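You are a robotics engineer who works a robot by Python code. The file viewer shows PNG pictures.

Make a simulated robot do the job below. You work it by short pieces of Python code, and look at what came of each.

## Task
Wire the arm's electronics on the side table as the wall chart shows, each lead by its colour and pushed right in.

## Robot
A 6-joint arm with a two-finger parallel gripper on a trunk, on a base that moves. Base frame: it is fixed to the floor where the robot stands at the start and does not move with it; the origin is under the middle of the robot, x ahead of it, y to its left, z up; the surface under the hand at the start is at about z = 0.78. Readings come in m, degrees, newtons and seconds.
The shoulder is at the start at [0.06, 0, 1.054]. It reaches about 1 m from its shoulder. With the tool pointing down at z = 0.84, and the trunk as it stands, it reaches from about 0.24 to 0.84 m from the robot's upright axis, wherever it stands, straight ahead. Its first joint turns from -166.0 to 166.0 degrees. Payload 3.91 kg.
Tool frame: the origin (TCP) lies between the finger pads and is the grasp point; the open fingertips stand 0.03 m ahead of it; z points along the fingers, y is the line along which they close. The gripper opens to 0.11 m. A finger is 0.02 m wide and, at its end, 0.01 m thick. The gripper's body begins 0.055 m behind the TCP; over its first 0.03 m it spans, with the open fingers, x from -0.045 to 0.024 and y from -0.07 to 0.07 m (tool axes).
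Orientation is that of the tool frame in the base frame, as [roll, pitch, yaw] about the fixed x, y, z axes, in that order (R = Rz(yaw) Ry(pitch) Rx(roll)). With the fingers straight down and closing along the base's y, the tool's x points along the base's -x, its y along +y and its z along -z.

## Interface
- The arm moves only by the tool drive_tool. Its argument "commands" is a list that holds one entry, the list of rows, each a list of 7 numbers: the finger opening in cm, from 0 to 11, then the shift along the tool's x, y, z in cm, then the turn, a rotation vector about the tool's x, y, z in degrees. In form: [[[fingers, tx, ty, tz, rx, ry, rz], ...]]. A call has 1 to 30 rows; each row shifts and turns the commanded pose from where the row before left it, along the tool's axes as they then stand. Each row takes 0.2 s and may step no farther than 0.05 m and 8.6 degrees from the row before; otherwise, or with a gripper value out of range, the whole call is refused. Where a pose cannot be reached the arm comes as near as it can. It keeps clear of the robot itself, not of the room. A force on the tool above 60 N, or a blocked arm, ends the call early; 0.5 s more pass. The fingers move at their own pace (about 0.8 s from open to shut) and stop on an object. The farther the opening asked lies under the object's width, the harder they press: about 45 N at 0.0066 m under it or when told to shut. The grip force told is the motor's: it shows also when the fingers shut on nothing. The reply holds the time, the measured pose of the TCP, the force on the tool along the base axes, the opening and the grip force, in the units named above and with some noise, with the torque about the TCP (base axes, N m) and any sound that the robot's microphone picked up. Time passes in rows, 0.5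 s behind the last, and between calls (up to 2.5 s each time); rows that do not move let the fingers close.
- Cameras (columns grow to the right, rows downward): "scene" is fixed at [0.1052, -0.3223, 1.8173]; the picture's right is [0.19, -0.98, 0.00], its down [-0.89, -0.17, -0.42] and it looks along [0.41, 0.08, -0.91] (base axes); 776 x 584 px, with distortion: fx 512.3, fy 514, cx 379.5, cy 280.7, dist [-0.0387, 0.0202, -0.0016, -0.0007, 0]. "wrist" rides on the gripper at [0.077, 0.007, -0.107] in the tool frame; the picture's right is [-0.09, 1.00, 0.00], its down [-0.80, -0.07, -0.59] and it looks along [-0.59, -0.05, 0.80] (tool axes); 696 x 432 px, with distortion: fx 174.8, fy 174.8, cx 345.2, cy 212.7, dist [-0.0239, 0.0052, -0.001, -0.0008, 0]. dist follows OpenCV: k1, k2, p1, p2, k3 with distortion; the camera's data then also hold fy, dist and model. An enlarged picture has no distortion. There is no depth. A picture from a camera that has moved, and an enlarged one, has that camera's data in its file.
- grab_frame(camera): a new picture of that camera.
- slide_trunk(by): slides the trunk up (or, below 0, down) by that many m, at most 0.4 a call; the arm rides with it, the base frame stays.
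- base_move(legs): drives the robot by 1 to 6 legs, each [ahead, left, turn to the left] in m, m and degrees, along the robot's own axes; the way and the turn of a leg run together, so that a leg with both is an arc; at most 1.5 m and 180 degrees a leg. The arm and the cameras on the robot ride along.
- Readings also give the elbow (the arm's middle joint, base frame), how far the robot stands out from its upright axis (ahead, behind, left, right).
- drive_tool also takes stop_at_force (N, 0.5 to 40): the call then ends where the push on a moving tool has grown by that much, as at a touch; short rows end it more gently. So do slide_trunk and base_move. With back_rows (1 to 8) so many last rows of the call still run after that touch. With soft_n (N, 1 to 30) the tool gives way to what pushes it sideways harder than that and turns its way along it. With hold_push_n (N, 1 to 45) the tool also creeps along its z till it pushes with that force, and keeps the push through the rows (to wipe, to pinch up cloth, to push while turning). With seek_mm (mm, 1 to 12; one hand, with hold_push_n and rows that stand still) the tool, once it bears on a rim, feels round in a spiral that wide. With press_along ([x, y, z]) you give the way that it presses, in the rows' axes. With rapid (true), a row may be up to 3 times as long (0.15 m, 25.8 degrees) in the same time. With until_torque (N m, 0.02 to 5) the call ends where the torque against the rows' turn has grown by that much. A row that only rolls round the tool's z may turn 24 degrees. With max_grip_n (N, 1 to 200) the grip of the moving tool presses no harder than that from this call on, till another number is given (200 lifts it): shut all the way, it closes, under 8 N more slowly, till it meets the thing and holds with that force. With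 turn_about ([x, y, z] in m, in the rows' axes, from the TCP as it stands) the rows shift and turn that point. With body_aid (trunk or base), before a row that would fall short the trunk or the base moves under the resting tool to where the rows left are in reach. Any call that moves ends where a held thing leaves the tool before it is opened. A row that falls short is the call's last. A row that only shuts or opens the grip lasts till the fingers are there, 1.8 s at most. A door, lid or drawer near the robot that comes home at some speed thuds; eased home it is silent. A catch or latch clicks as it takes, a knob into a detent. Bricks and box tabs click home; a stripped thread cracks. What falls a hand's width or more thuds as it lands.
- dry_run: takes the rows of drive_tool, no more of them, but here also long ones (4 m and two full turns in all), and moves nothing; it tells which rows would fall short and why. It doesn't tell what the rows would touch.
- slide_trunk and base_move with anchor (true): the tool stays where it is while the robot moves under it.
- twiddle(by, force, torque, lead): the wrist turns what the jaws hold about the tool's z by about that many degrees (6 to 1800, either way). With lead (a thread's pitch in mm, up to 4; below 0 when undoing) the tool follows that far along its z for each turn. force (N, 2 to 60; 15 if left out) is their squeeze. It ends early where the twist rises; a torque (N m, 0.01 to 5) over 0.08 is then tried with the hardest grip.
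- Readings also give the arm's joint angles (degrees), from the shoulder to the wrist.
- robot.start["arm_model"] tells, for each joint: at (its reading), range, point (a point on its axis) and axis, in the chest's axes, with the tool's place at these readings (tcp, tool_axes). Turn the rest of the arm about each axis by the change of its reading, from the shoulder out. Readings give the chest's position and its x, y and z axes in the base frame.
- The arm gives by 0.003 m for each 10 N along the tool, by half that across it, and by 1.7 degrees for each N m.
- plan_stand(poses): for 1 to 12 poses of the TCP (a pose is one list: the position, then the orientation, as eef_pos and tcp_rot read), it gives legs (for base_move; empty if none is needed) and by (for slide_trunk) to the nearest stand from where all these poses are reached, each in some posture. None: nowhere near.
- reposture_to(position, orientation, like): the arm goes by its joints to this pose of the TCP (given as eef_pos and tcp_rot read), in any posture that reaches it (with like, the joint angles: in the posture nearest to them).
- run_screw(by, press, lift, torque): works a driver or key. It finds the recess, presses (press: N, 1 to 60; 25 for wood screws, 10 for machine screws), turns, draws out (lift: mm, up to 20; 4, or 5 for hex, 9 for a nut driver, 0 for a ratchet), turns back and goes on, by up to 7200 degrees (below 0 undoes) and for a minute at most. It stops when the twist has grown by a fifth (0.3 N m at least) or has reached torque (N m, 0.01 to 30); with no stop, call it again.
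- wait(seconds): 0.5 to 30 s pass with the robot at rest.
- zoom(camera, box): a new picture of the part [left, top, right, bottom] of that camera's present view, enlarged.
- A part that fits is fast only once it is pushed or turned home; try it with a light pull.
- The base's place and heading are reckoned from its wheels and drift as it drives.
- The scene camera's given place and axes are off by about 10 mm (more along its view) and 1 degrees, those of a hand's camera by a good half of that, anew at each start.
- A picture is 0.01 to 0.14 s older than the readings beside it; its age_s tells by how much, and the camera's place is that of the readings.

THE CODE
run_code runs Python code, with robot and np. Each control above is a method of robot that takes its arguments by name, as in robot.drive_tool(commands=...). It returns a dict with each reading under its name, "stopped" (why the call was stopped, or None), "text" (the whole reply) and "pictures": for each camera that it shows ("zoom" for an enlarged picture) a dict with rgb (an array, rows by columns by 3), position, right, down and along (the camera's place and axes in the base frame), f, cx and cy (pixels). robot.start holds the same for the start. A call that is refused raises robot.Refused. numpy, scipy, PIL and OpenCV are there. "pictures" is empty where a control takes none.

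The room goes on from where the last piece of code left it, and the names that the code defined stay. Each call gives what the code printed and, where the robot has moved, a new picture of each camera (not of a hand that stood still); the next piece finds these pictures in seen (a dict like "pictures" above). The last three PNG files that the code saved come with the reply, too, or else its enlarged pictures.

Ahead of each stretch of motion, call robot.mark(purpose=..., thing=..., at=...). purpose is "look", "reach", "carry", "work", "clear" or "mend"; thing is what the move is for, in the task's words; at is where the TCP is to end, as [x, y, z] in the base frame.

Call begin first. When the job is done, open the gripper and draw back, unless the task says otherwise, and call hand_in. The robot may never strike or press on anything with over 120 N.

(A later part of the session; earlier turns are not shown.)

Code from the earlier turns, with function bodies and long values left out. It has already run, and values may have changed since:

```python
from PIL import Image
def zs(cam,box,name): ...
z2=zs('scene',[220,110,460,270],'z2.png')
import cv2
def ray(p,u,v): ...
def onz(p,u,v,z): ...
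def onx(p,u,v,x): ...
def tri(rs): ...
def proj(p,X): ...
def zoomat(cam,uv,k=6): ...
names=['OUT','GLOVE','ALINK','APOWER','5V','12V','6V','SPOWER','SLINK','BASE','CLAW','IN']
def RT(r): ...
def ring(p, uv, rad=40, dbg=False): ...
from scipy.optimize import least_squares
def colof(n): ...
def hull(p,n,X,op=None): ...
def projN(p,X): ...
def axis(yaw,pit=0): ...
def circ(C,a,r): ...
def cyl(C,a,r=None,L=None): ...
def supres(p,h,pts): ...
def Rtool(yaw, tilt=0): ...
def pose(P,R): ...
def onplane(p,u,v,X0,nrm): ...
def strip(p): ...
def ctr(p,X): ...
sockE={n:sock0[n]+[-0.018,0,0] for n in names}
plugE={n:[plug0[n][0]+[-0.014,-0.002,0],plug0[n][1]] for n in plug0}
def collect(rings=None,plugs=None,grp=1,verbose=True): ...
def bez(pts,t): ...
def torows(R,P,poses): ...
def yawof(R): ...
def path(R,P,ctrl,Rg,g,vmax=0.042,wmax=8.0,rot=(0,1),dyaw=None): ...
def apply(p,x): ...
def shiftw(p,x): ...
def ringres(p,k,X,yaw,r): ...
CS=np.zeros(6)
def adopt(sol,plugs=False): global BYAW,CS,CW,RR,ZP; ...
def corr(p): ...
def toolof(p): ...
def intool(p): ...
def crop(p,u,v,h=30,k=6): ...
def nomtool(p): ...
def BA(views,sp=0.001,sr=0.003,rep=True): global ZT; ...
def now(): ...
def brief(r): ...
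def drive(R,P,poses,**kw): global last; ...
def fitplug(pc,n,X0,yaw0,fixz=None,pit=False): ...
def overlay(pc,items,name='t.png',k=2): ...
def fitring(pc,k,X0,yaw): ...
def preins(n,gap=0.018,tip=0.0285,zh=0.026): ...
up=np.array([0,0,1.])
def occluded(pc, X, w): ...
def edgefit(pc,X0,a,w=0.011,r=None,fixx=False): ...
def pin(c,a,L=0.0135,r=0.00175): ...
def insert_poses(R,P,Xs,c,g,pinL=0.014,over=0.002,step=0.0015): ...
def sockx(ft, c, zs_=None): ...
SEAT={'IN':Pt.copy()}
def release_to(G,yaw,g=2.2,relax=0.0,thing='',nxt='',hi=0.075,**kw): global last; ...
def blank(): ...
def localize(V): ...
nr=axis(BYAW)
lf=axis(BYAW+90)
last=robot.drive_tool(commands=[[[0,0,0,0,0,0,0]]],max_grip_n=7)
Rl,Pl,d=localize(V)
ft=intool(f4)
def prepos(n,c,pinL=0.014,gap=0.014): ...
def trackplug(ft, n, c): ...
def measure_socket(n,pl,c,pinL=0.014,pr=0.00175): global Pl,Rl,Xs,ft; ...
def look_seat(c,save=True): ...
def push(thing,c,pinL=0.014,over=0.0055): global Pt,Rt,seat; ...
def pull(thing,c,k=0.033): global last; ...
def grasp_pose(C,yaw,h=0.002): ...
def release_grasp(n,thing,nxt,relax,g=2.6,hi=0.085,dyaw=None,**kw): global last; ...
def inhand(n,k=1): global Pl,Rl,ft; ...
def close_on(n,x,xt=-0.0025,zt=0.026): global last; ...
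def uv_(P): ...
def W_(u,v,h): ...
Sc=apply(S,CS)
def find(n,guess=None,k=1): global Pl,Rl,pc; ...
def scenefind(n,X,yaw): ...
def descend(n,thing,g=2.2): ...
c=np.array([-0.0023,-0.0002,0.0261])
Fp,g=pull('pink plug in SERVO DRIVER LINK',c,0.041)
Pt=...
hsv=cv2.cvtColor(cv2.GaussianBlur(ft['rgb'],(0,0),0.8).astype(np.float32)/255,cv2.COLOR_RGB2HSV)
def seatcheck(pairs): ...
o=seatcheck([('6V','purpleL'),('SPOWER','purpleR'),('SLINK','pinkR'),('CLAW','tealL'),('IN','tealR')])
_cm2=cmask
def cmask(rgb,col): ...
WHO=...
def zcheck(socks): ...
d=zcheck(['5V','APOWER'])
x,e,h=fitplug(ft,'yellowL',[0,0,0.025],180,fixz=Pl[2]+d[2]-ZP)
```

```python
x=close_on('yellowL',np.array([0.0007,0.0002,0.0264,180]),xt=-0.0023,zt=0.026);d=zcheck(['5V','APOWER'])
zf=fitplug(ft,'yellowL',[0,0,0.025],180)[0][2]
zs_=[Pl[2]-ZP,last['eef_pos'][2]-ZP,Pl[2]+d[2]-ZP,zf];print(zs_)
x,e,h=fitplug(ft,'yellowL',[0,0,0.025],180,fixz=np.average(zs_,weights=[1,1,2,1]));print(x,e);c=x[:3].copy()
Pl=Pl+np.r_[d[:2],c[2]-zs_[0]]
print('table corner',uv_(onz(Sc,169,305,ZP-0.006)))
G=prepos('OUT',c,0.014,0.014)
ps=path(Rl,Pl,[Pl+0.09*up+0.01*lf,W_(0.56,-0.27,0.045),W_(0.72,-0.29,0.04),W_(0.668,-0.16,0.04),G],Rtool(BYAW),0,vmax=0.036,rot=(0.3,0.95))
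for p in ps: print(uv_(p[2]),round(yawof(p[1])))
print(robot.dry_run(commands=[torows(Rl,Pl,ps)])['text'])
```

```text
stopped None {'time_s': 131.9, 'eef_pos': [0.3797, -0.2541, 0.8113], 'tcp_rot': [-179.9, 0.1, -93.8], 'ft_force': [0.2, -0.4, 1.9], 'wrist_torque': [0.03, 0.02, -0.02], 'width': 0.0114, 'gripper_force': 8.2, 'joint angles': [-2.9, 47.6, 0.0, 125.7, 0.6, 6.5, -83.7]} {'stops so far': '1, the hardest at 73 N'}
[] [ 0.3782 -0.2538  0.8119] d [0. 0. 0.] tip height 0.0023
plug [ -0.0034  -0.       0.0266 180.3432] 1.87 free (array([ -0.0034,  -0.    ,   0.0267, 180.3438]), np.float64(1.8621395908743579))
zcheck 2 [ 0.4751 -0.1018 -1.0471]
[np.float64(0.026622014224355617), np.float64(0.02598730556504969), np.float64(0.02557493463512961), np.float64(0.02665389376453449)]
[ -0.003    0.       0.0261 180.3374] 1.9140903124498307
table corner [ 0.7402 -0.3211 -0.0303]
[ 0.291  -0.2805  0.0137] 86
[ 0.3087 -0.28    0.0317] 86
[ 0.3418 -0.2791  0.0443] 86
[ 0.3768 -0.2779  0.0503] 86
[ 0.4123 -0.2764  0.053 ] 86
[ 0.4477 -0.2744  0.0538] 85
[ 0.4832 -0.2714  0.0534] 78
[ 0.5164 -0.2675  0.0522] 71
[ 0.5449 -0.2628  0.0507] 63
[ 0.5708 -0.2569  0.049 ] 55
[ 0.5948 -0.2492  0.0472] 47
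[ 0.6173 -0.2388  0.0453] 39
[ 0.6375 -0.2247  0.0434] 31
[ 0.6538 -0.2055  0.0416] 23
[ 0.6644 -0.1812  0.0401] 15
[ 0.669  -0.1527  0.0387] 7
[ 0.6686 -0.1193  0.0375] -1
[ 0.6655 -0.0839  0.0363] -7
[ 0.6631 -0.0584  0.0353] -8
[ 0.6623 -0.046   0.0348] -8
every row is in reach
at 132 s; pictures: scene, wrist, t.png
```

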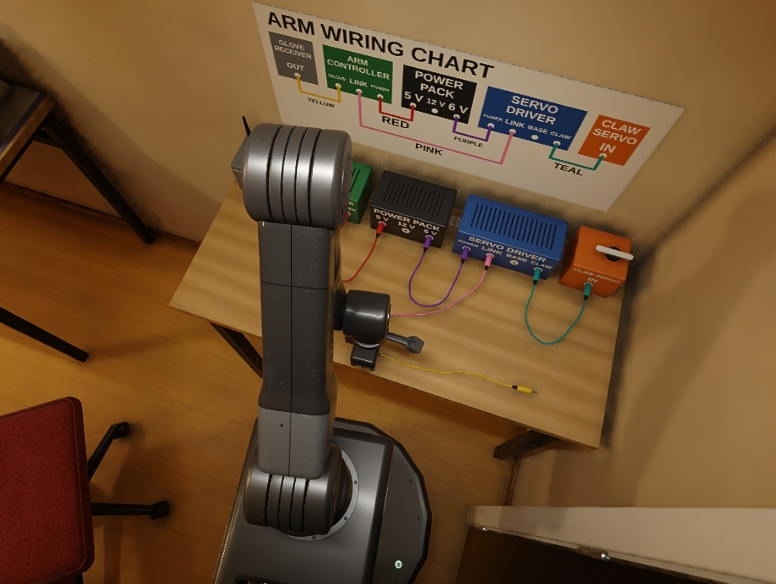

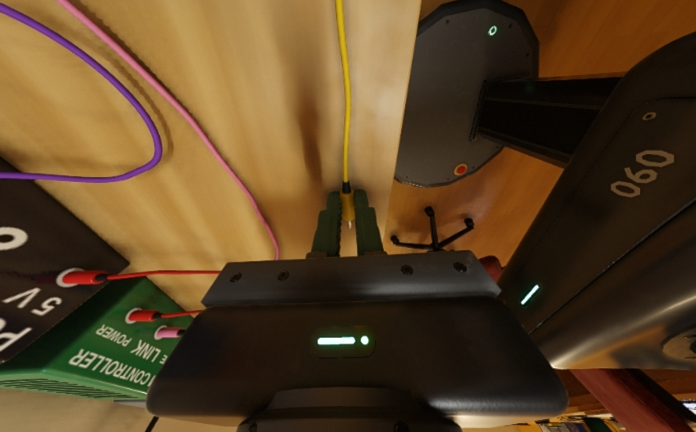

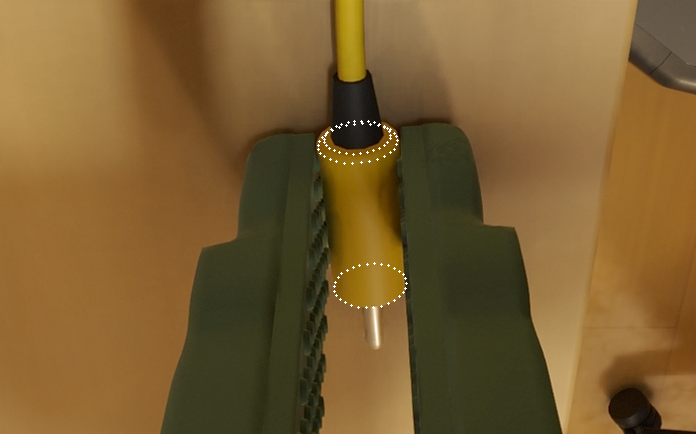

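```python
_tp=trackplug
def trackplug(ft,n,c):
    try: return _tp(ft,n,c)
    except Exception as ex: return None
ps=path(Rl,Pl,[Pl+0.08*up+0.01*lf+0.01*nr,W_(0.52,-0.235,0.04),W_(0.72,-0.30,0.04),W_(0.668,-0.16,0.04),G],Rtool(BYAW),0,vmax=0.031,rot=(0.35,0.95))
robot.mark(purpose='carry',thing='yellow lead to GLOVE RECEIVER OUT',at=list(map(float,prepos('OUT',c,0,0))))
Rt,Pt=drive(Rl,Pl,ps,max_grip_n=45)
measure_socket('OUT','yellowL',c)
```

```text
stopped None {'time_s': 137.5, 'eef_pos': [0.666, 0.0817, 0.8444], 'tcp_rot': [-179.9, -0.1, 171.6], 'ft_force': [-0.6, 0.1, -0.1], 'wrist_torque': [-0.03, -0.03, 0.02], 'width': 0.0106, 'gripper_force': 43.2, 'joint angles': [-32.6, 62.8, 0.0, 61.5, 0.0, 55.6, 41.1]} {'stops so far': '1, the hardest at 73 N'}
22 rows; err mm [-1.2294 -1.522  -1.343 ] deg [-0.1115  0.077  -0.0139]
['GLOVE'] d [1.2526 2.6497 0.4522] [ 0.0127 -0.013   0.0335]
pred [-0.0452 -0.0011  0.0252] meas [-0.0452 -0.001   0.0253] 0.031 free [-0.0458 -0.0011  0.0259] 0.024 plug [-0.003   0.      0.0261] now [-0.0027  0.0001  0.0261]
at 138 s; pictures: scene, wrist, t.png
```

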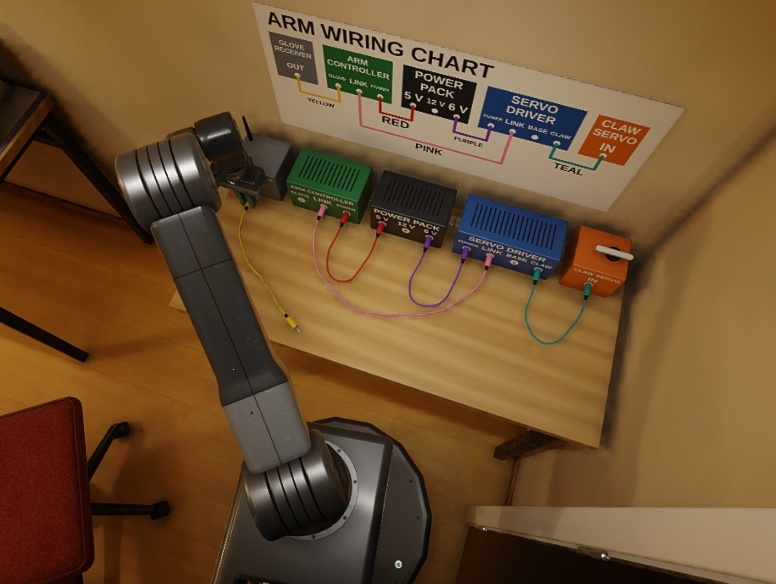

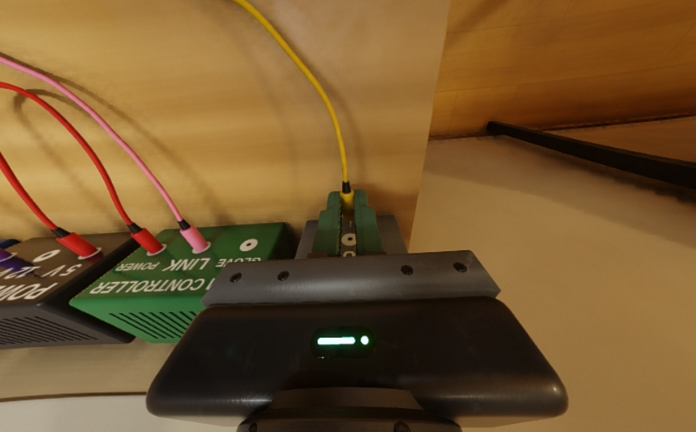

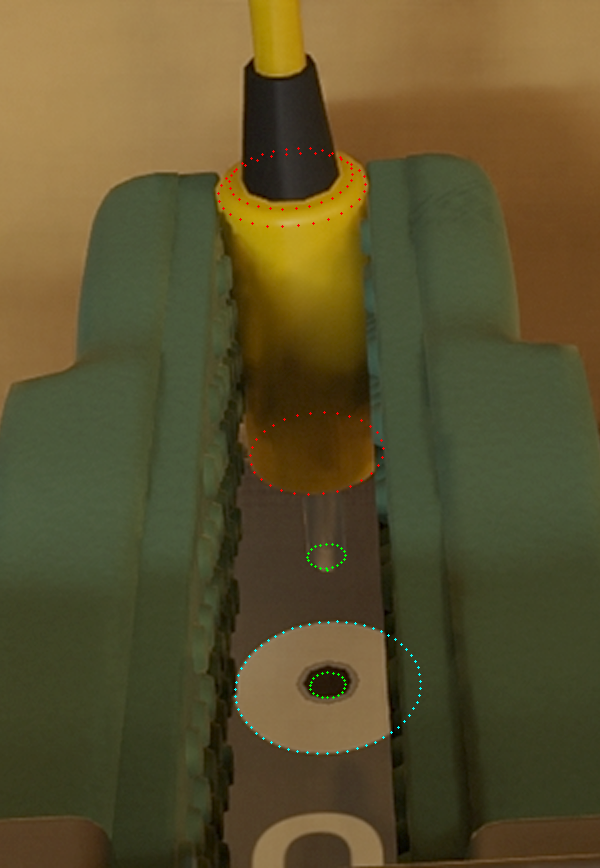

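```python
an=uv_(onz(apply(z2,CS),100,131,0.8805));print('aerial',an);assert an[1]>0.045
gap=push('push yellow plug into GLOVE RECEIVER OUT',c)
xs,e,pcs=scenefind('yellowR',onz(Sc,290,320,ZP),-135);print(uv_(xs[:3]))
overlay(pcs,[(cyl(xs[:3],axis(xs[3]))[::2],(255,0,0))],'s1.png',k=1)
```

```text
aerial [0.6993 0.0767 0.0709]
stopped None {'time_s': 141.4, 'eef_pos': [0.6934, 0.0778, 0.8457], 'tcp_rot': [-179.8, -0.7, 171.7], 'ft_force': [-17.5, 3.8, 7.3], 'wrist_torque': [0.01, 0.25, 0.02], 'width': 0.0109, 'gripper_force': 44.7, 'joint angles': [-30.7, 65.5, 0.0, 55.0, 0.4, 60.0, 38.9]} {'heard': 'snap', 'stops so far': '1, the hardest at 73 N'}
18 rows; err mm [-5.4805  0.2808  1.1048] deg [-0.2312  0.7254  0.0386]
to seat mm [0.0228 0.5196 1.1021] F tool [17.9504  1.2045 -7.0932]
face x -0.0168 0.55 plug front -0.017
scene yellowR [   0.4242   -0.062     0.7853 -135.4763] 0.28
[ 0.484  -0.2632 -0.0243]
at 141 s; pictures: scene, wrist, t.png, s1.png
```

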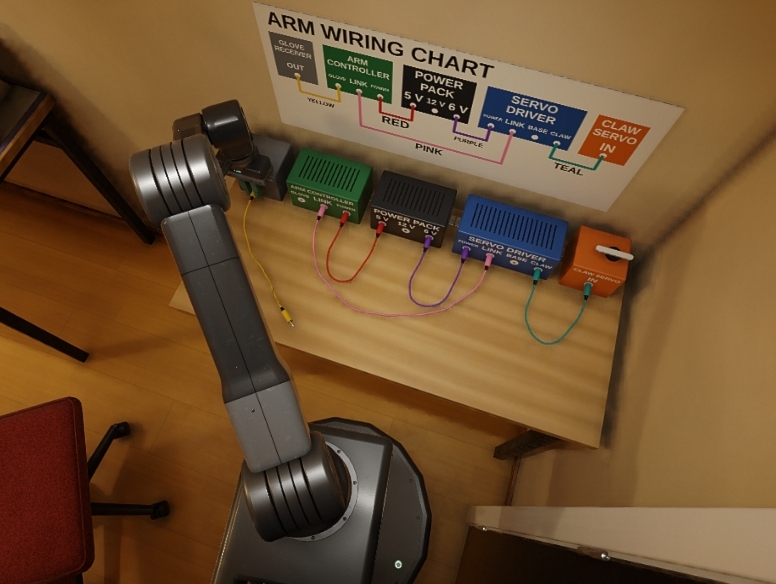

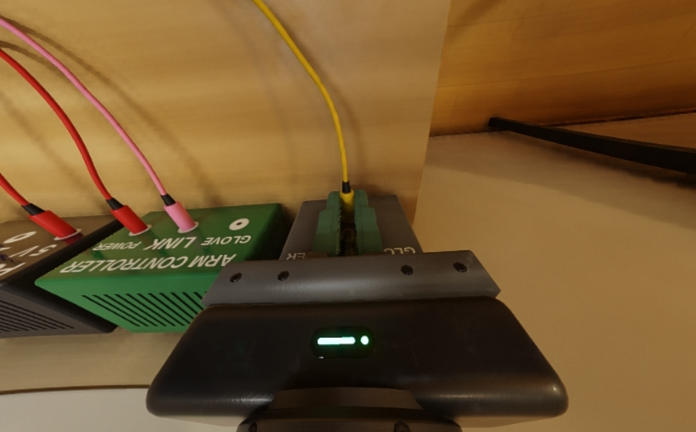

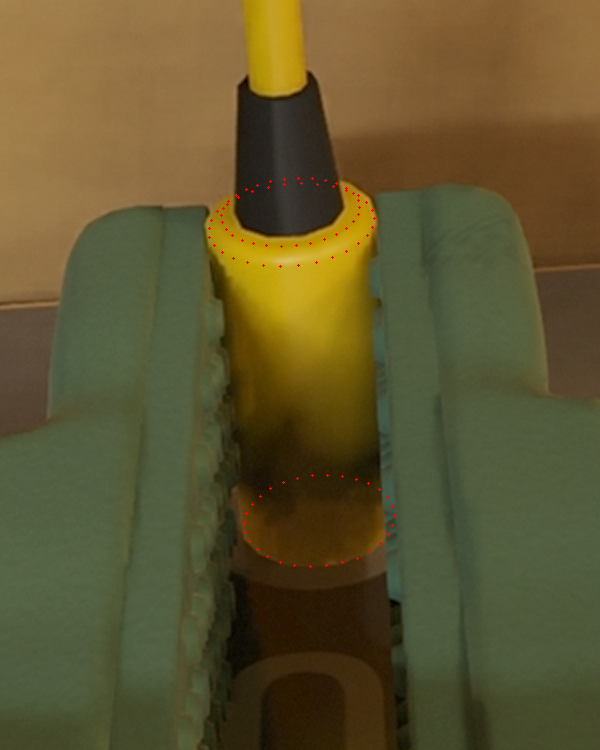

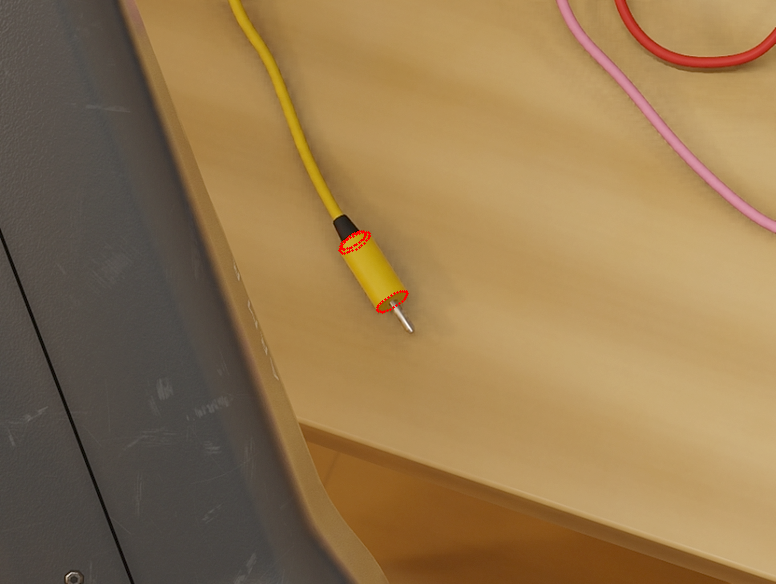

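```python
plugE['yellowR']=[xs[:3].copy(),-132.5]
R_,P_=now();G=grasp_pose(*plugE['yellowR'])
t=robot.dry_run(commands=[torows(R_,P_,path(R_,P_,[P_+0.1*up-0.02*nr,G+0.12*up,G],Rtool(-132.5),2.6,rot=(0.12,0.9)))])['text'];print(t)
assert t=='every row is in reach'
Fp,g=pull('yellow plug in GLOVE RECEIVER OUT',c,0.041)
if Fp>1.5 and g<0.001:
    SEAT['OUT']=Pt.copy();WHO['OUT']='yellowL'
    Rt,Pt=release_grasp('yellowR','yellow plug in GLOVE RECEIVER OUT','yellow lead, second plug',Fp*0.03+0.05,g=2.6,hi=0.10)
    x=inhand('yellowR')
```

```text
every row is in reach
pull 0.92 [-3.5551  2.6372 -0.2578] None None
face x -0.017 0.54 plug front -0.017
stopped None {'time_s': 143.3, 'eef_pos': [0.6909, 0.0766, 0.845], 'tcp_rot': [-179.8, -0.3, 171.9], 'ft_force': [-0.2, -0.2, -0.6], 'wrist_torque': [0.02, 0.01, -0.01], 'width': 0.0262, 'gripper_force': 0.0, 'joint angles': [-30.9, 65.0, 0.0, 56.2, 0.1, 59.0, 39.2]} {'stops so far': '1, the hardest at 73 N'}
stopped None {'time_s': 148.2, 'eef_pos': [0.4251, -0.0587, 0.8108], 'tcp_rot': [179.9, -0.1, 47.5], 'ft_force': [-0.4, 0.5, 0.0], 'wrist_torque': [0.04, -0.02, -0.01], 'width': 0.0262, 'gripper_force': 0.1, 'joint angles': [-34.3, 48.9, 0.0, 114.1, -0.4, 16.8, 167.3]} {'stops so far': '1, the hardest at 73 N'}
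22 rows; err mm [-0.9734  0.6311 -0.7271] deg [ 0.0946 -0.1398 -0.0029]
[] [ 0.4253 -0.0592  0.8109] d [0. 0. 0.] tip height 0.0013
plug [ -0.0037   0.002    0.0256 182.1774] 32.49 free (array([ -0.0693,  -0.003 ,   0.1457, 164.9709]), np.float64(9.550485488701138))
at 148 s; pictures: scene, wrist, t.png
```

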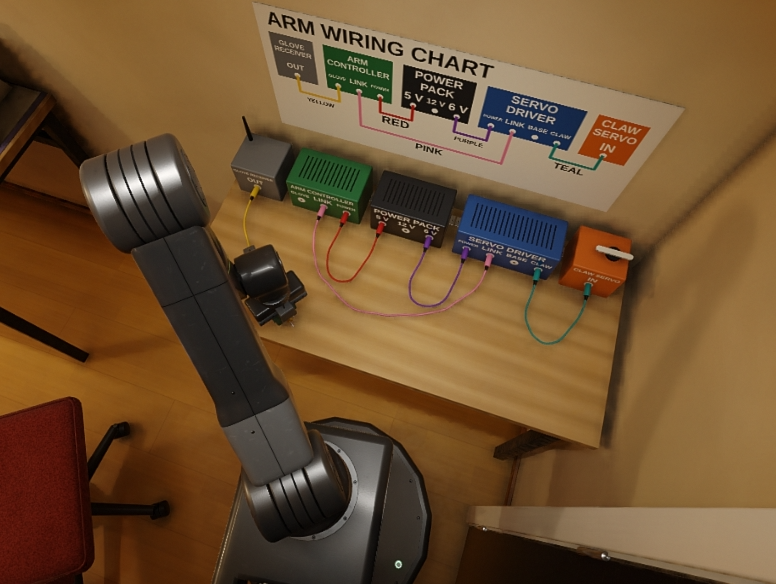

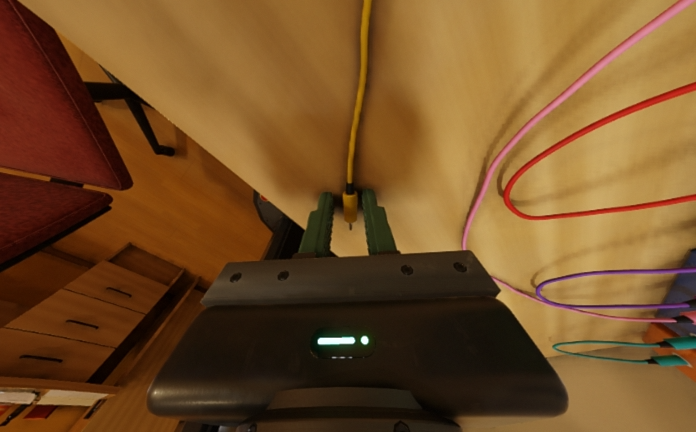

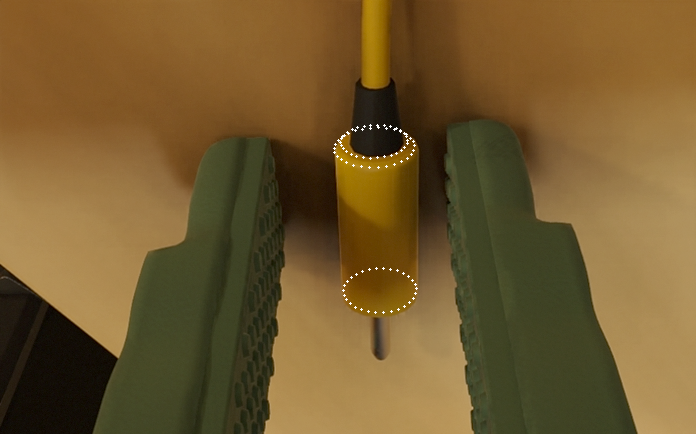

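```python
last=robot.drive_tool(commands=[[[0,-0.15,0.2,0,0,0,0],[0,0,0,0,0,0,0]]],max_grip_n=7);brief(last)
Rl,Pl=now();print(Pl)
ft=intool(robot.zoom(camera='wrist',box=[285,168,405,243])['pictures']['zoom'])
hsv=cv2.cvtColor(cv2.GaussianBlur(ft['rgb'],(0,0),0.8).astype(np.float32)/255,cv2.COLOR_RGB2HSV)
_cm3=cmask
def cmask(rgb,col):
    if col!='yellow': return _cm2(rgb,col)
    hsv=cv2.cvtColor(cv2.GaussianBlur(rgb,(0,0),0.8).astype(np.float32)/255,cv2.COLOR_RGB2HSV);h,s,v=hsv[...,0]/2,hsv[...,1]*255,hsv[...,2]*255
    return ((s>210)&(h>14)&(h<28)&(v>55)).astype(np.uint8)
try:
    x,e,h=fitplug(ft,'yellowR',[0,0,0.025],180,fixz=0.0258);print(x,e,fitplug(ft,'yellowR',[0,0,0.025],180)[:2])
    overlay(ft,[(cyl(x[:3],axis(x[3]))[::2],(255,255,255))],'t.png',k=2)
except Exception as ex:
    print(ex);Image.fromarray(np.hstack([ft['rgb'][:,200:520],np.repeat((hsv[:,200:520,1:2]*255).astype(np.uint8),3,2)])).save('t.png')
```

```text
stopped None {'time_s': 149.6, 'eef_pos': [0.4271, -0.0613, 0.8108], 'tcp_rot': [-179.9, -0.2, 47.5], 'ft_force': [0.1, 0.5, 0.4], 'wrist_torque': [-0.03, 0.0, 0.03], 'width': 0.0116, 'gripper_force': 7.9, 'joint angles': [-33.7, 48.7, 0.0, 113.8, 1.0, 17.2, 165.4]} {'stops so far': '1, the hardest at 73 N'}
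[ 0.426  -0.0614  0.8113]
matmul: Input operand 0 does not have enough dimensions (has 0, gufunc core with signature (n?,k),(k,m?)->(n?,m?) requires 1)
at 150 s; pictures: scene, wrist, t.png
```

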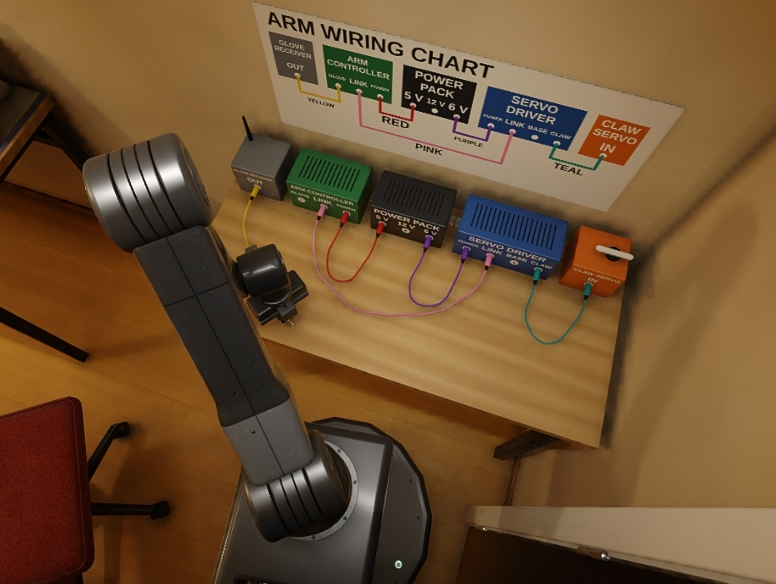

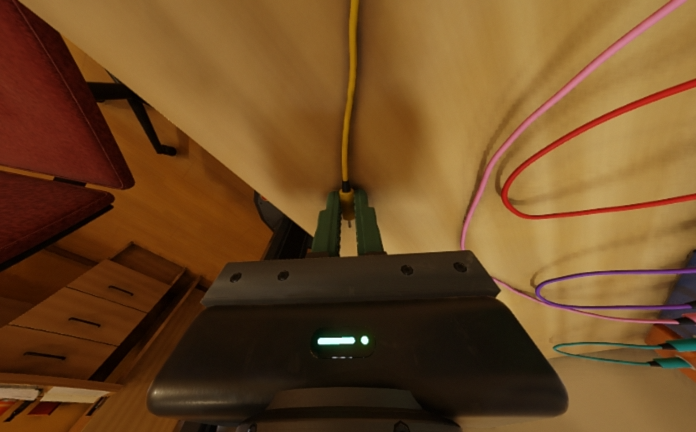

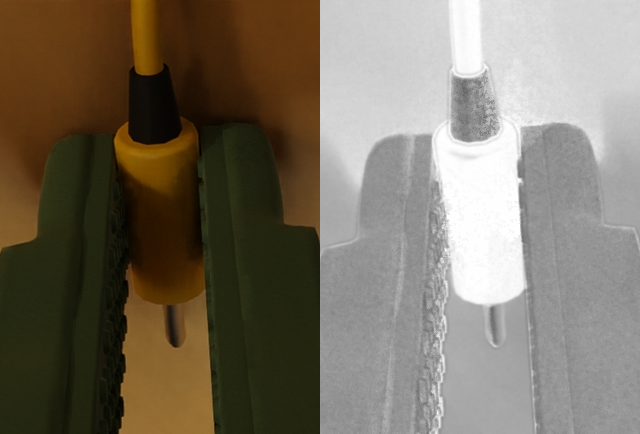

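```python
from scipy.optimize import brentq
cx_=brentq(lambda t:projN(ft,cyl(np.array([t,0,0.0258]),axis(180)))[:,1].max()-304.3,-0.01,0.005)
c=np.array([cx_,0.0001,0.0258]);print(c,projN(ft,pin(c,axis(180)))[-1])
cmask=_cm3
G=prepos('GLOVE',c,0.014,0.014)
ps=path(Rl,Pl,[Pl+0.08*up+0.015*nr,W_(0.53,-0.17,0.065),G+0.008*up-0.04*nr,G],Rtool(BYAW),0,vmax=0.035,rot=(0.06,0.92))
robot.mark(purpose='carry',thing='yellow lead to ARM CONTROLLER GLOVE',at=list(map(float,prepos('GLOVE',c,0,0))))
Rt,Pt=drive(Rl,Pl,ps,max_grip_n=45)
measure_socket('GLOVE','yellowR',c)
```

```text
[-0.0022  0.0001  0.0258] [376.179 343.635]
stopped None {'time_s': 153.9, 'eef_pos': [0.6505, -0.0289, 0.8457], 'tcp_rot': [-179.8, 0.3, 171.4], 'ft_force': [-0.3, -0.8, -0.1], 'wrist_torque': [-0.01, 0.02, 0.02], 'width': 0.0106, 'gripper_force': 40.9, 'joint angles': [-24.1, 57.5, 0.0, 74.1, -0.4, 48.1, 33.0]} {'stops so far': '1, the hardest at 73 N'}
19 rows; err mm [ 0.5637 -1.8183  1.2935] deg [-0.2623 -0.2016 -0.1685]
['12V'] d [-0.1006  1.8541 -0.7774] [0.0364 0.0037 0.0086]
pred [-0.0436  0.0002  0.0265] meas [-0.0436  0.001   0.0267] 0.027 free [-0.0436  0.001   0.0267] 0.027 plug [-0.0022  0.0001  0.0258] now [-0.0015  0.0001  0.0258]
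at 154 s; pictures: scene, wrist, t.png
```

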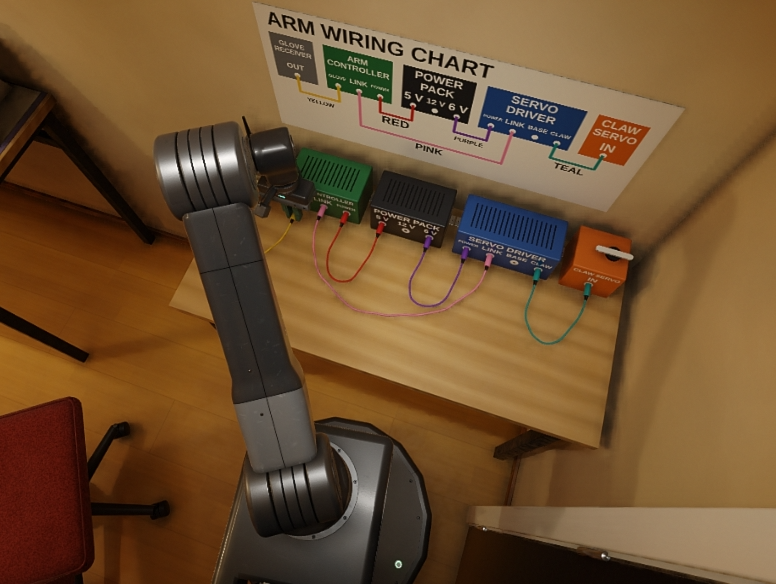

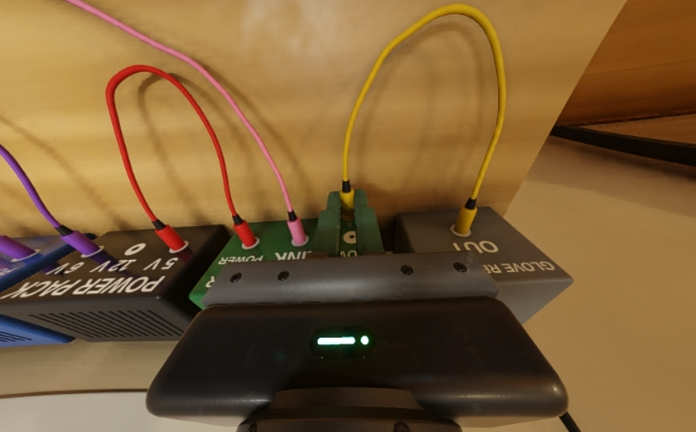

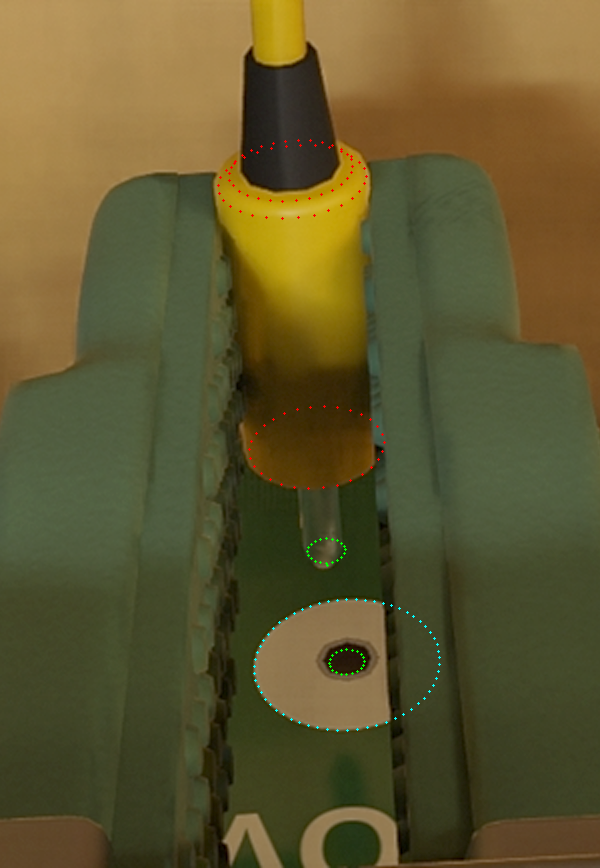

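```python
c=np.array([-0.0019,-0.0002,0.0255]);Xs=np.array([-0.0432,0.001,0.0263])
gap=push('push yellow plug into ARM CONTROLLER GLOVE',c)
```

```text
stopped None {'time_s': 157.7, 'eef_pos': [0.6788, -0.0317, 0.8451], 'tcp_rot': [-179.8, -0.4, 171.8], 'ft_force': [-13.7, 1.3, 3.7], 'wrist_torque': [0.02, 0.24, -0.01], 'width': 0.0106, 'gripper_force': 40.4, 'joint angles': [-22.6, 60.2, 0.0, 67.7, 0.2, 52.6, 30.8]} {'heard': 'snap', 'stops so far': '1, the hardest at 73 N'}
18 rows; err mm [-3.9484 -0.3751  0.4993] deg [-0.1234  0.5275  0.174 ]
to seat mm [1.6398 0.9478 0.5105] F tool [13.7783 -0.6618 -3.5766]
face x -0.0157 0.68 plug front -0.0159
at 158 s; pictures: scene, wrist, t.png
```

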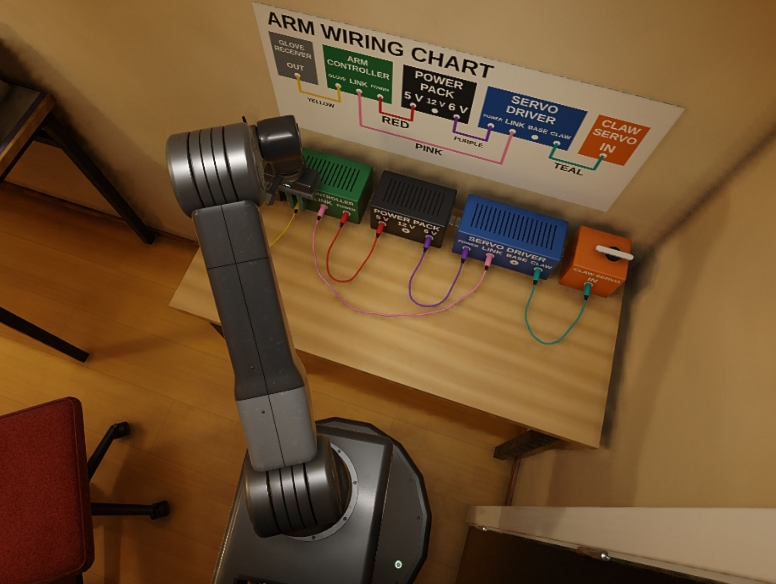

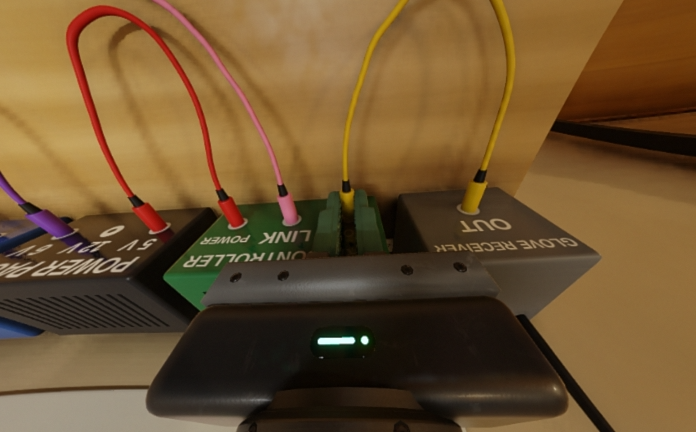

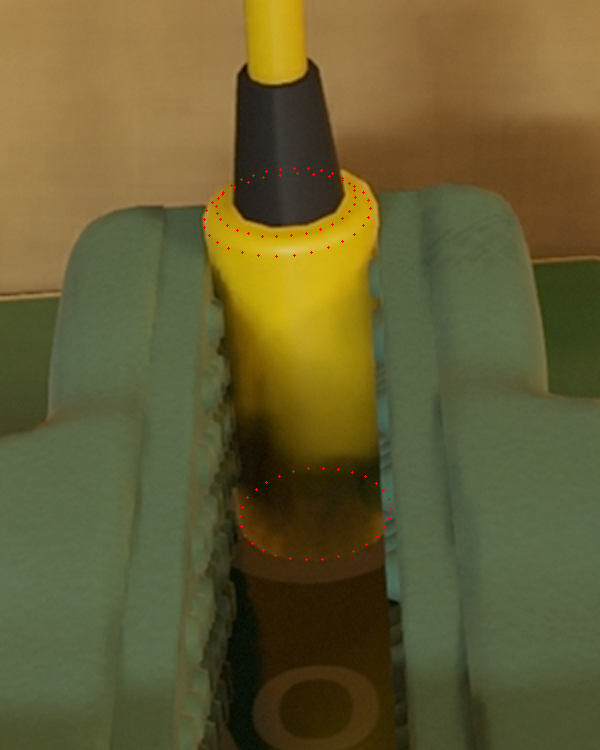

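```python
Fp,g=pull('yellow plug in ARM CONTROLLER GLOVE',c,0.043)
if Fp>1.5 and g<0.001:
    SEAT['GLOVE']=Pt.copy();WHO['GLOVE']='yellowR'
    G=np.array([0.52,0.04,1.03])
    robot.mark(purpose='clear',thing='yellow plug in ARM CONTROLLER GLOVE',at=list(map(float,G)))
    last=robot.drive_tool(commands=[[[0,-(Fp*0.03+0.05),0,0,0,0,0],[2.6,0,0,0,0,0,0]]]);brief(last)
    assert last['width']>0.018
    R_,P_=now()
    ps=path(R_,P_,[P_+0.12*up-0.015*nr,G],Rtool(BYAW),lambda u:2.6 if u<0.25 else 11,vmax=0.04)
    Rt,Pt=drive(R_,P_,ps)
    o=seatcheck([(n,WHO[n]) for n in names if n in WHO])
    L=list(o.values());L+=[np.zeros_like(L[0])]*(10-len(L))
    Image.fromarray(np.vstack([np.hstack(L[:5]),np.hstack(L[5:])])).save('t.png')
    s1=zs('scene',[215,0,695,360],'s1.png')
    s2=zs('scene',[220,130,450,303],'s2.png')
```

```text
pull 0.79 [-4.2664  0.6114  1.0604] None None
face x -0.0159 0.67 plug front -0.0159
stopped None {'time_s': 159.4, 'eef_pos': [0.6778, -0.0295, 0.8447], 'tcp_rot': [-179.8, 0.3, 171.8], 'ft_force': [-0.7, 0.0, 0.3], 'wrist_torque': [0.0, 0.04, -0.02], 'width': 0.0258, 'gripper_force': 0.0, 'joint angles': [-22.8, 59.7, 0.0, 69.0, -0.3, 51.0, 31.4]} {'stops so far': '1, the hardest at 73 N'}
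stopped None {'time_s': 161.7, 'eef_pos': [0.5208, 0.0396, 1.03], 'tcp_rot': [180.0, -0.1, 171.7], 'ft_force': [0.2, -0.1, -0.1], 'wrist_torque': [0.0, 0.02, -0.02], 'width': 0.1102, 'gripper_force': 0.0, 'joint angles': [-37.5, 31.8, 0.0, 85.6, 0.1, 62.6, 45.9]} {'stops so far': '1, the hardest at 73 N'}
9 rows; err mm [-0.3634  0.8648  0.1778] deg [0.0184 0.1635 0.0677]
OUT yellowL depth error mm [0.192  0.2634] 0.98
GLOVE yellowR depth error mm [-0.2428  0.076 ] 0.77
ALINK pinkL depth error mm [0.1324 0.0412] 0.49
APOWER redL depth error mm [0.1394 0.0486] 0.46
5V redR depth error mm [0.048  0.0824] 0.49
6V purpleL depth error mm [ 0.0201 -0.0369] 0.57
SPOWER purpleR depth error mm [0.0993 0.0235] 0.82
SLINK pinkR depth error mm [0.6153 0.1438] 1.18
CLAW tealL depth error mm [0.2261 0.0439] 0.73
IN tealR depth error mm [0.1672 0.1666] 0.54
at 162 s; pictures: scene, wrist, t.png, s1.png, s2.png
```

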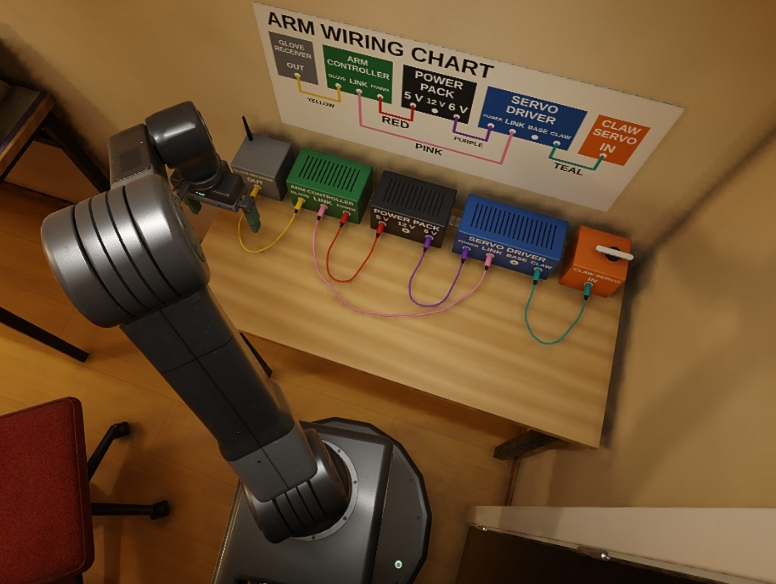

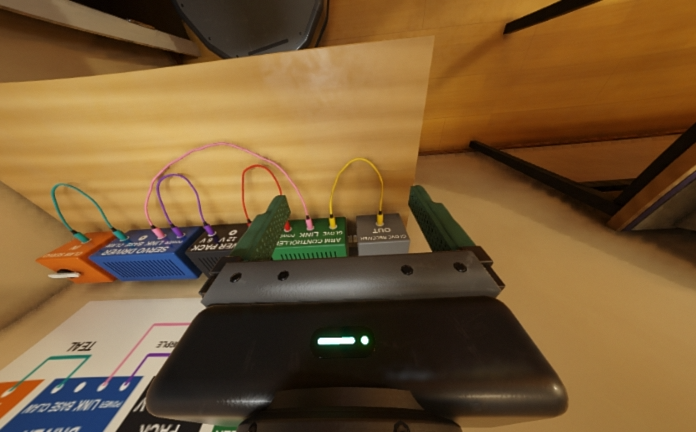

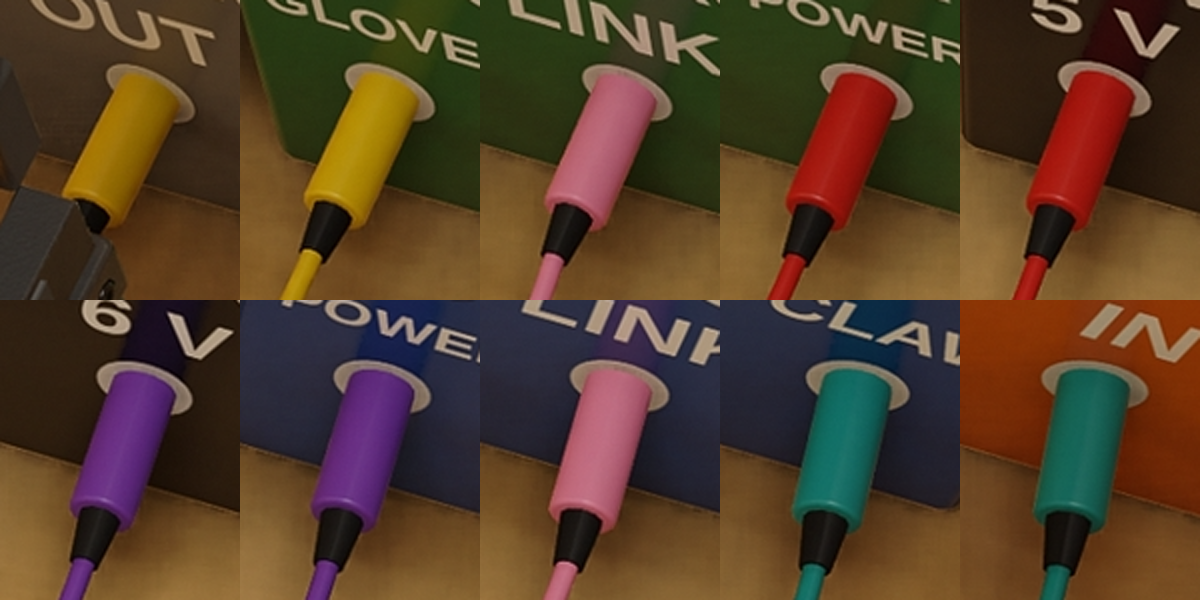

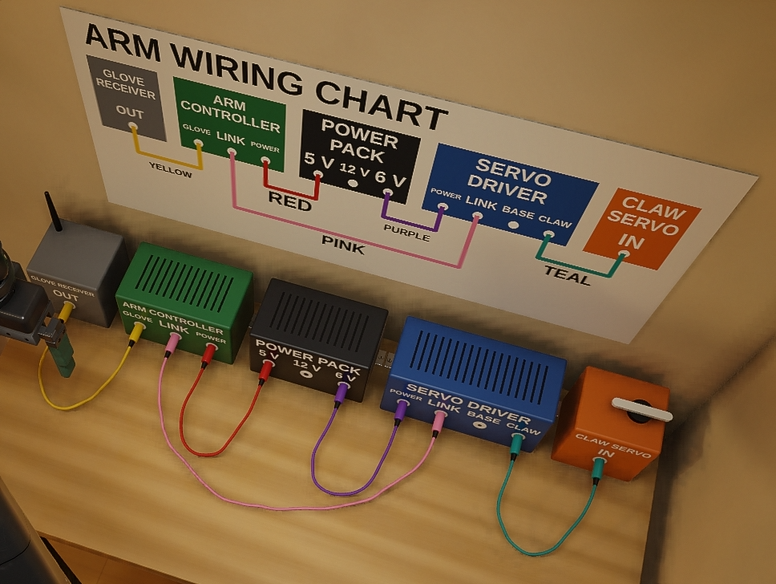

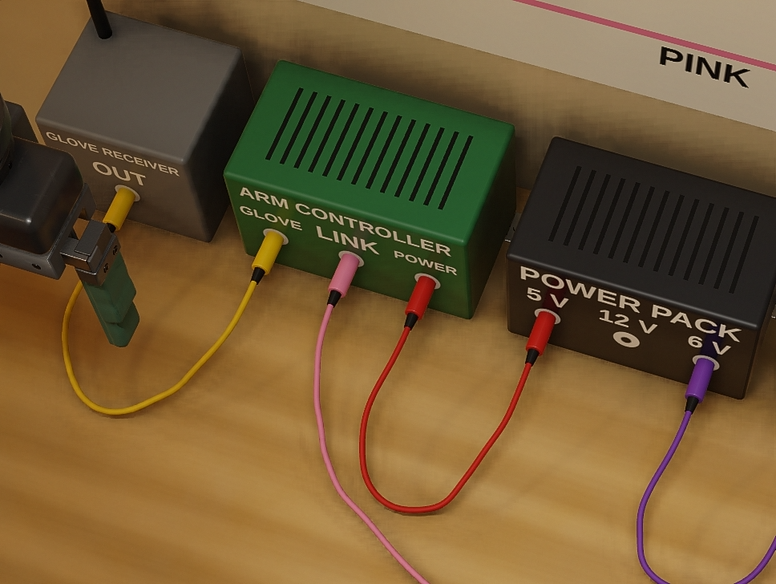

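Request:
hand_in()

```text
Handed in.
```

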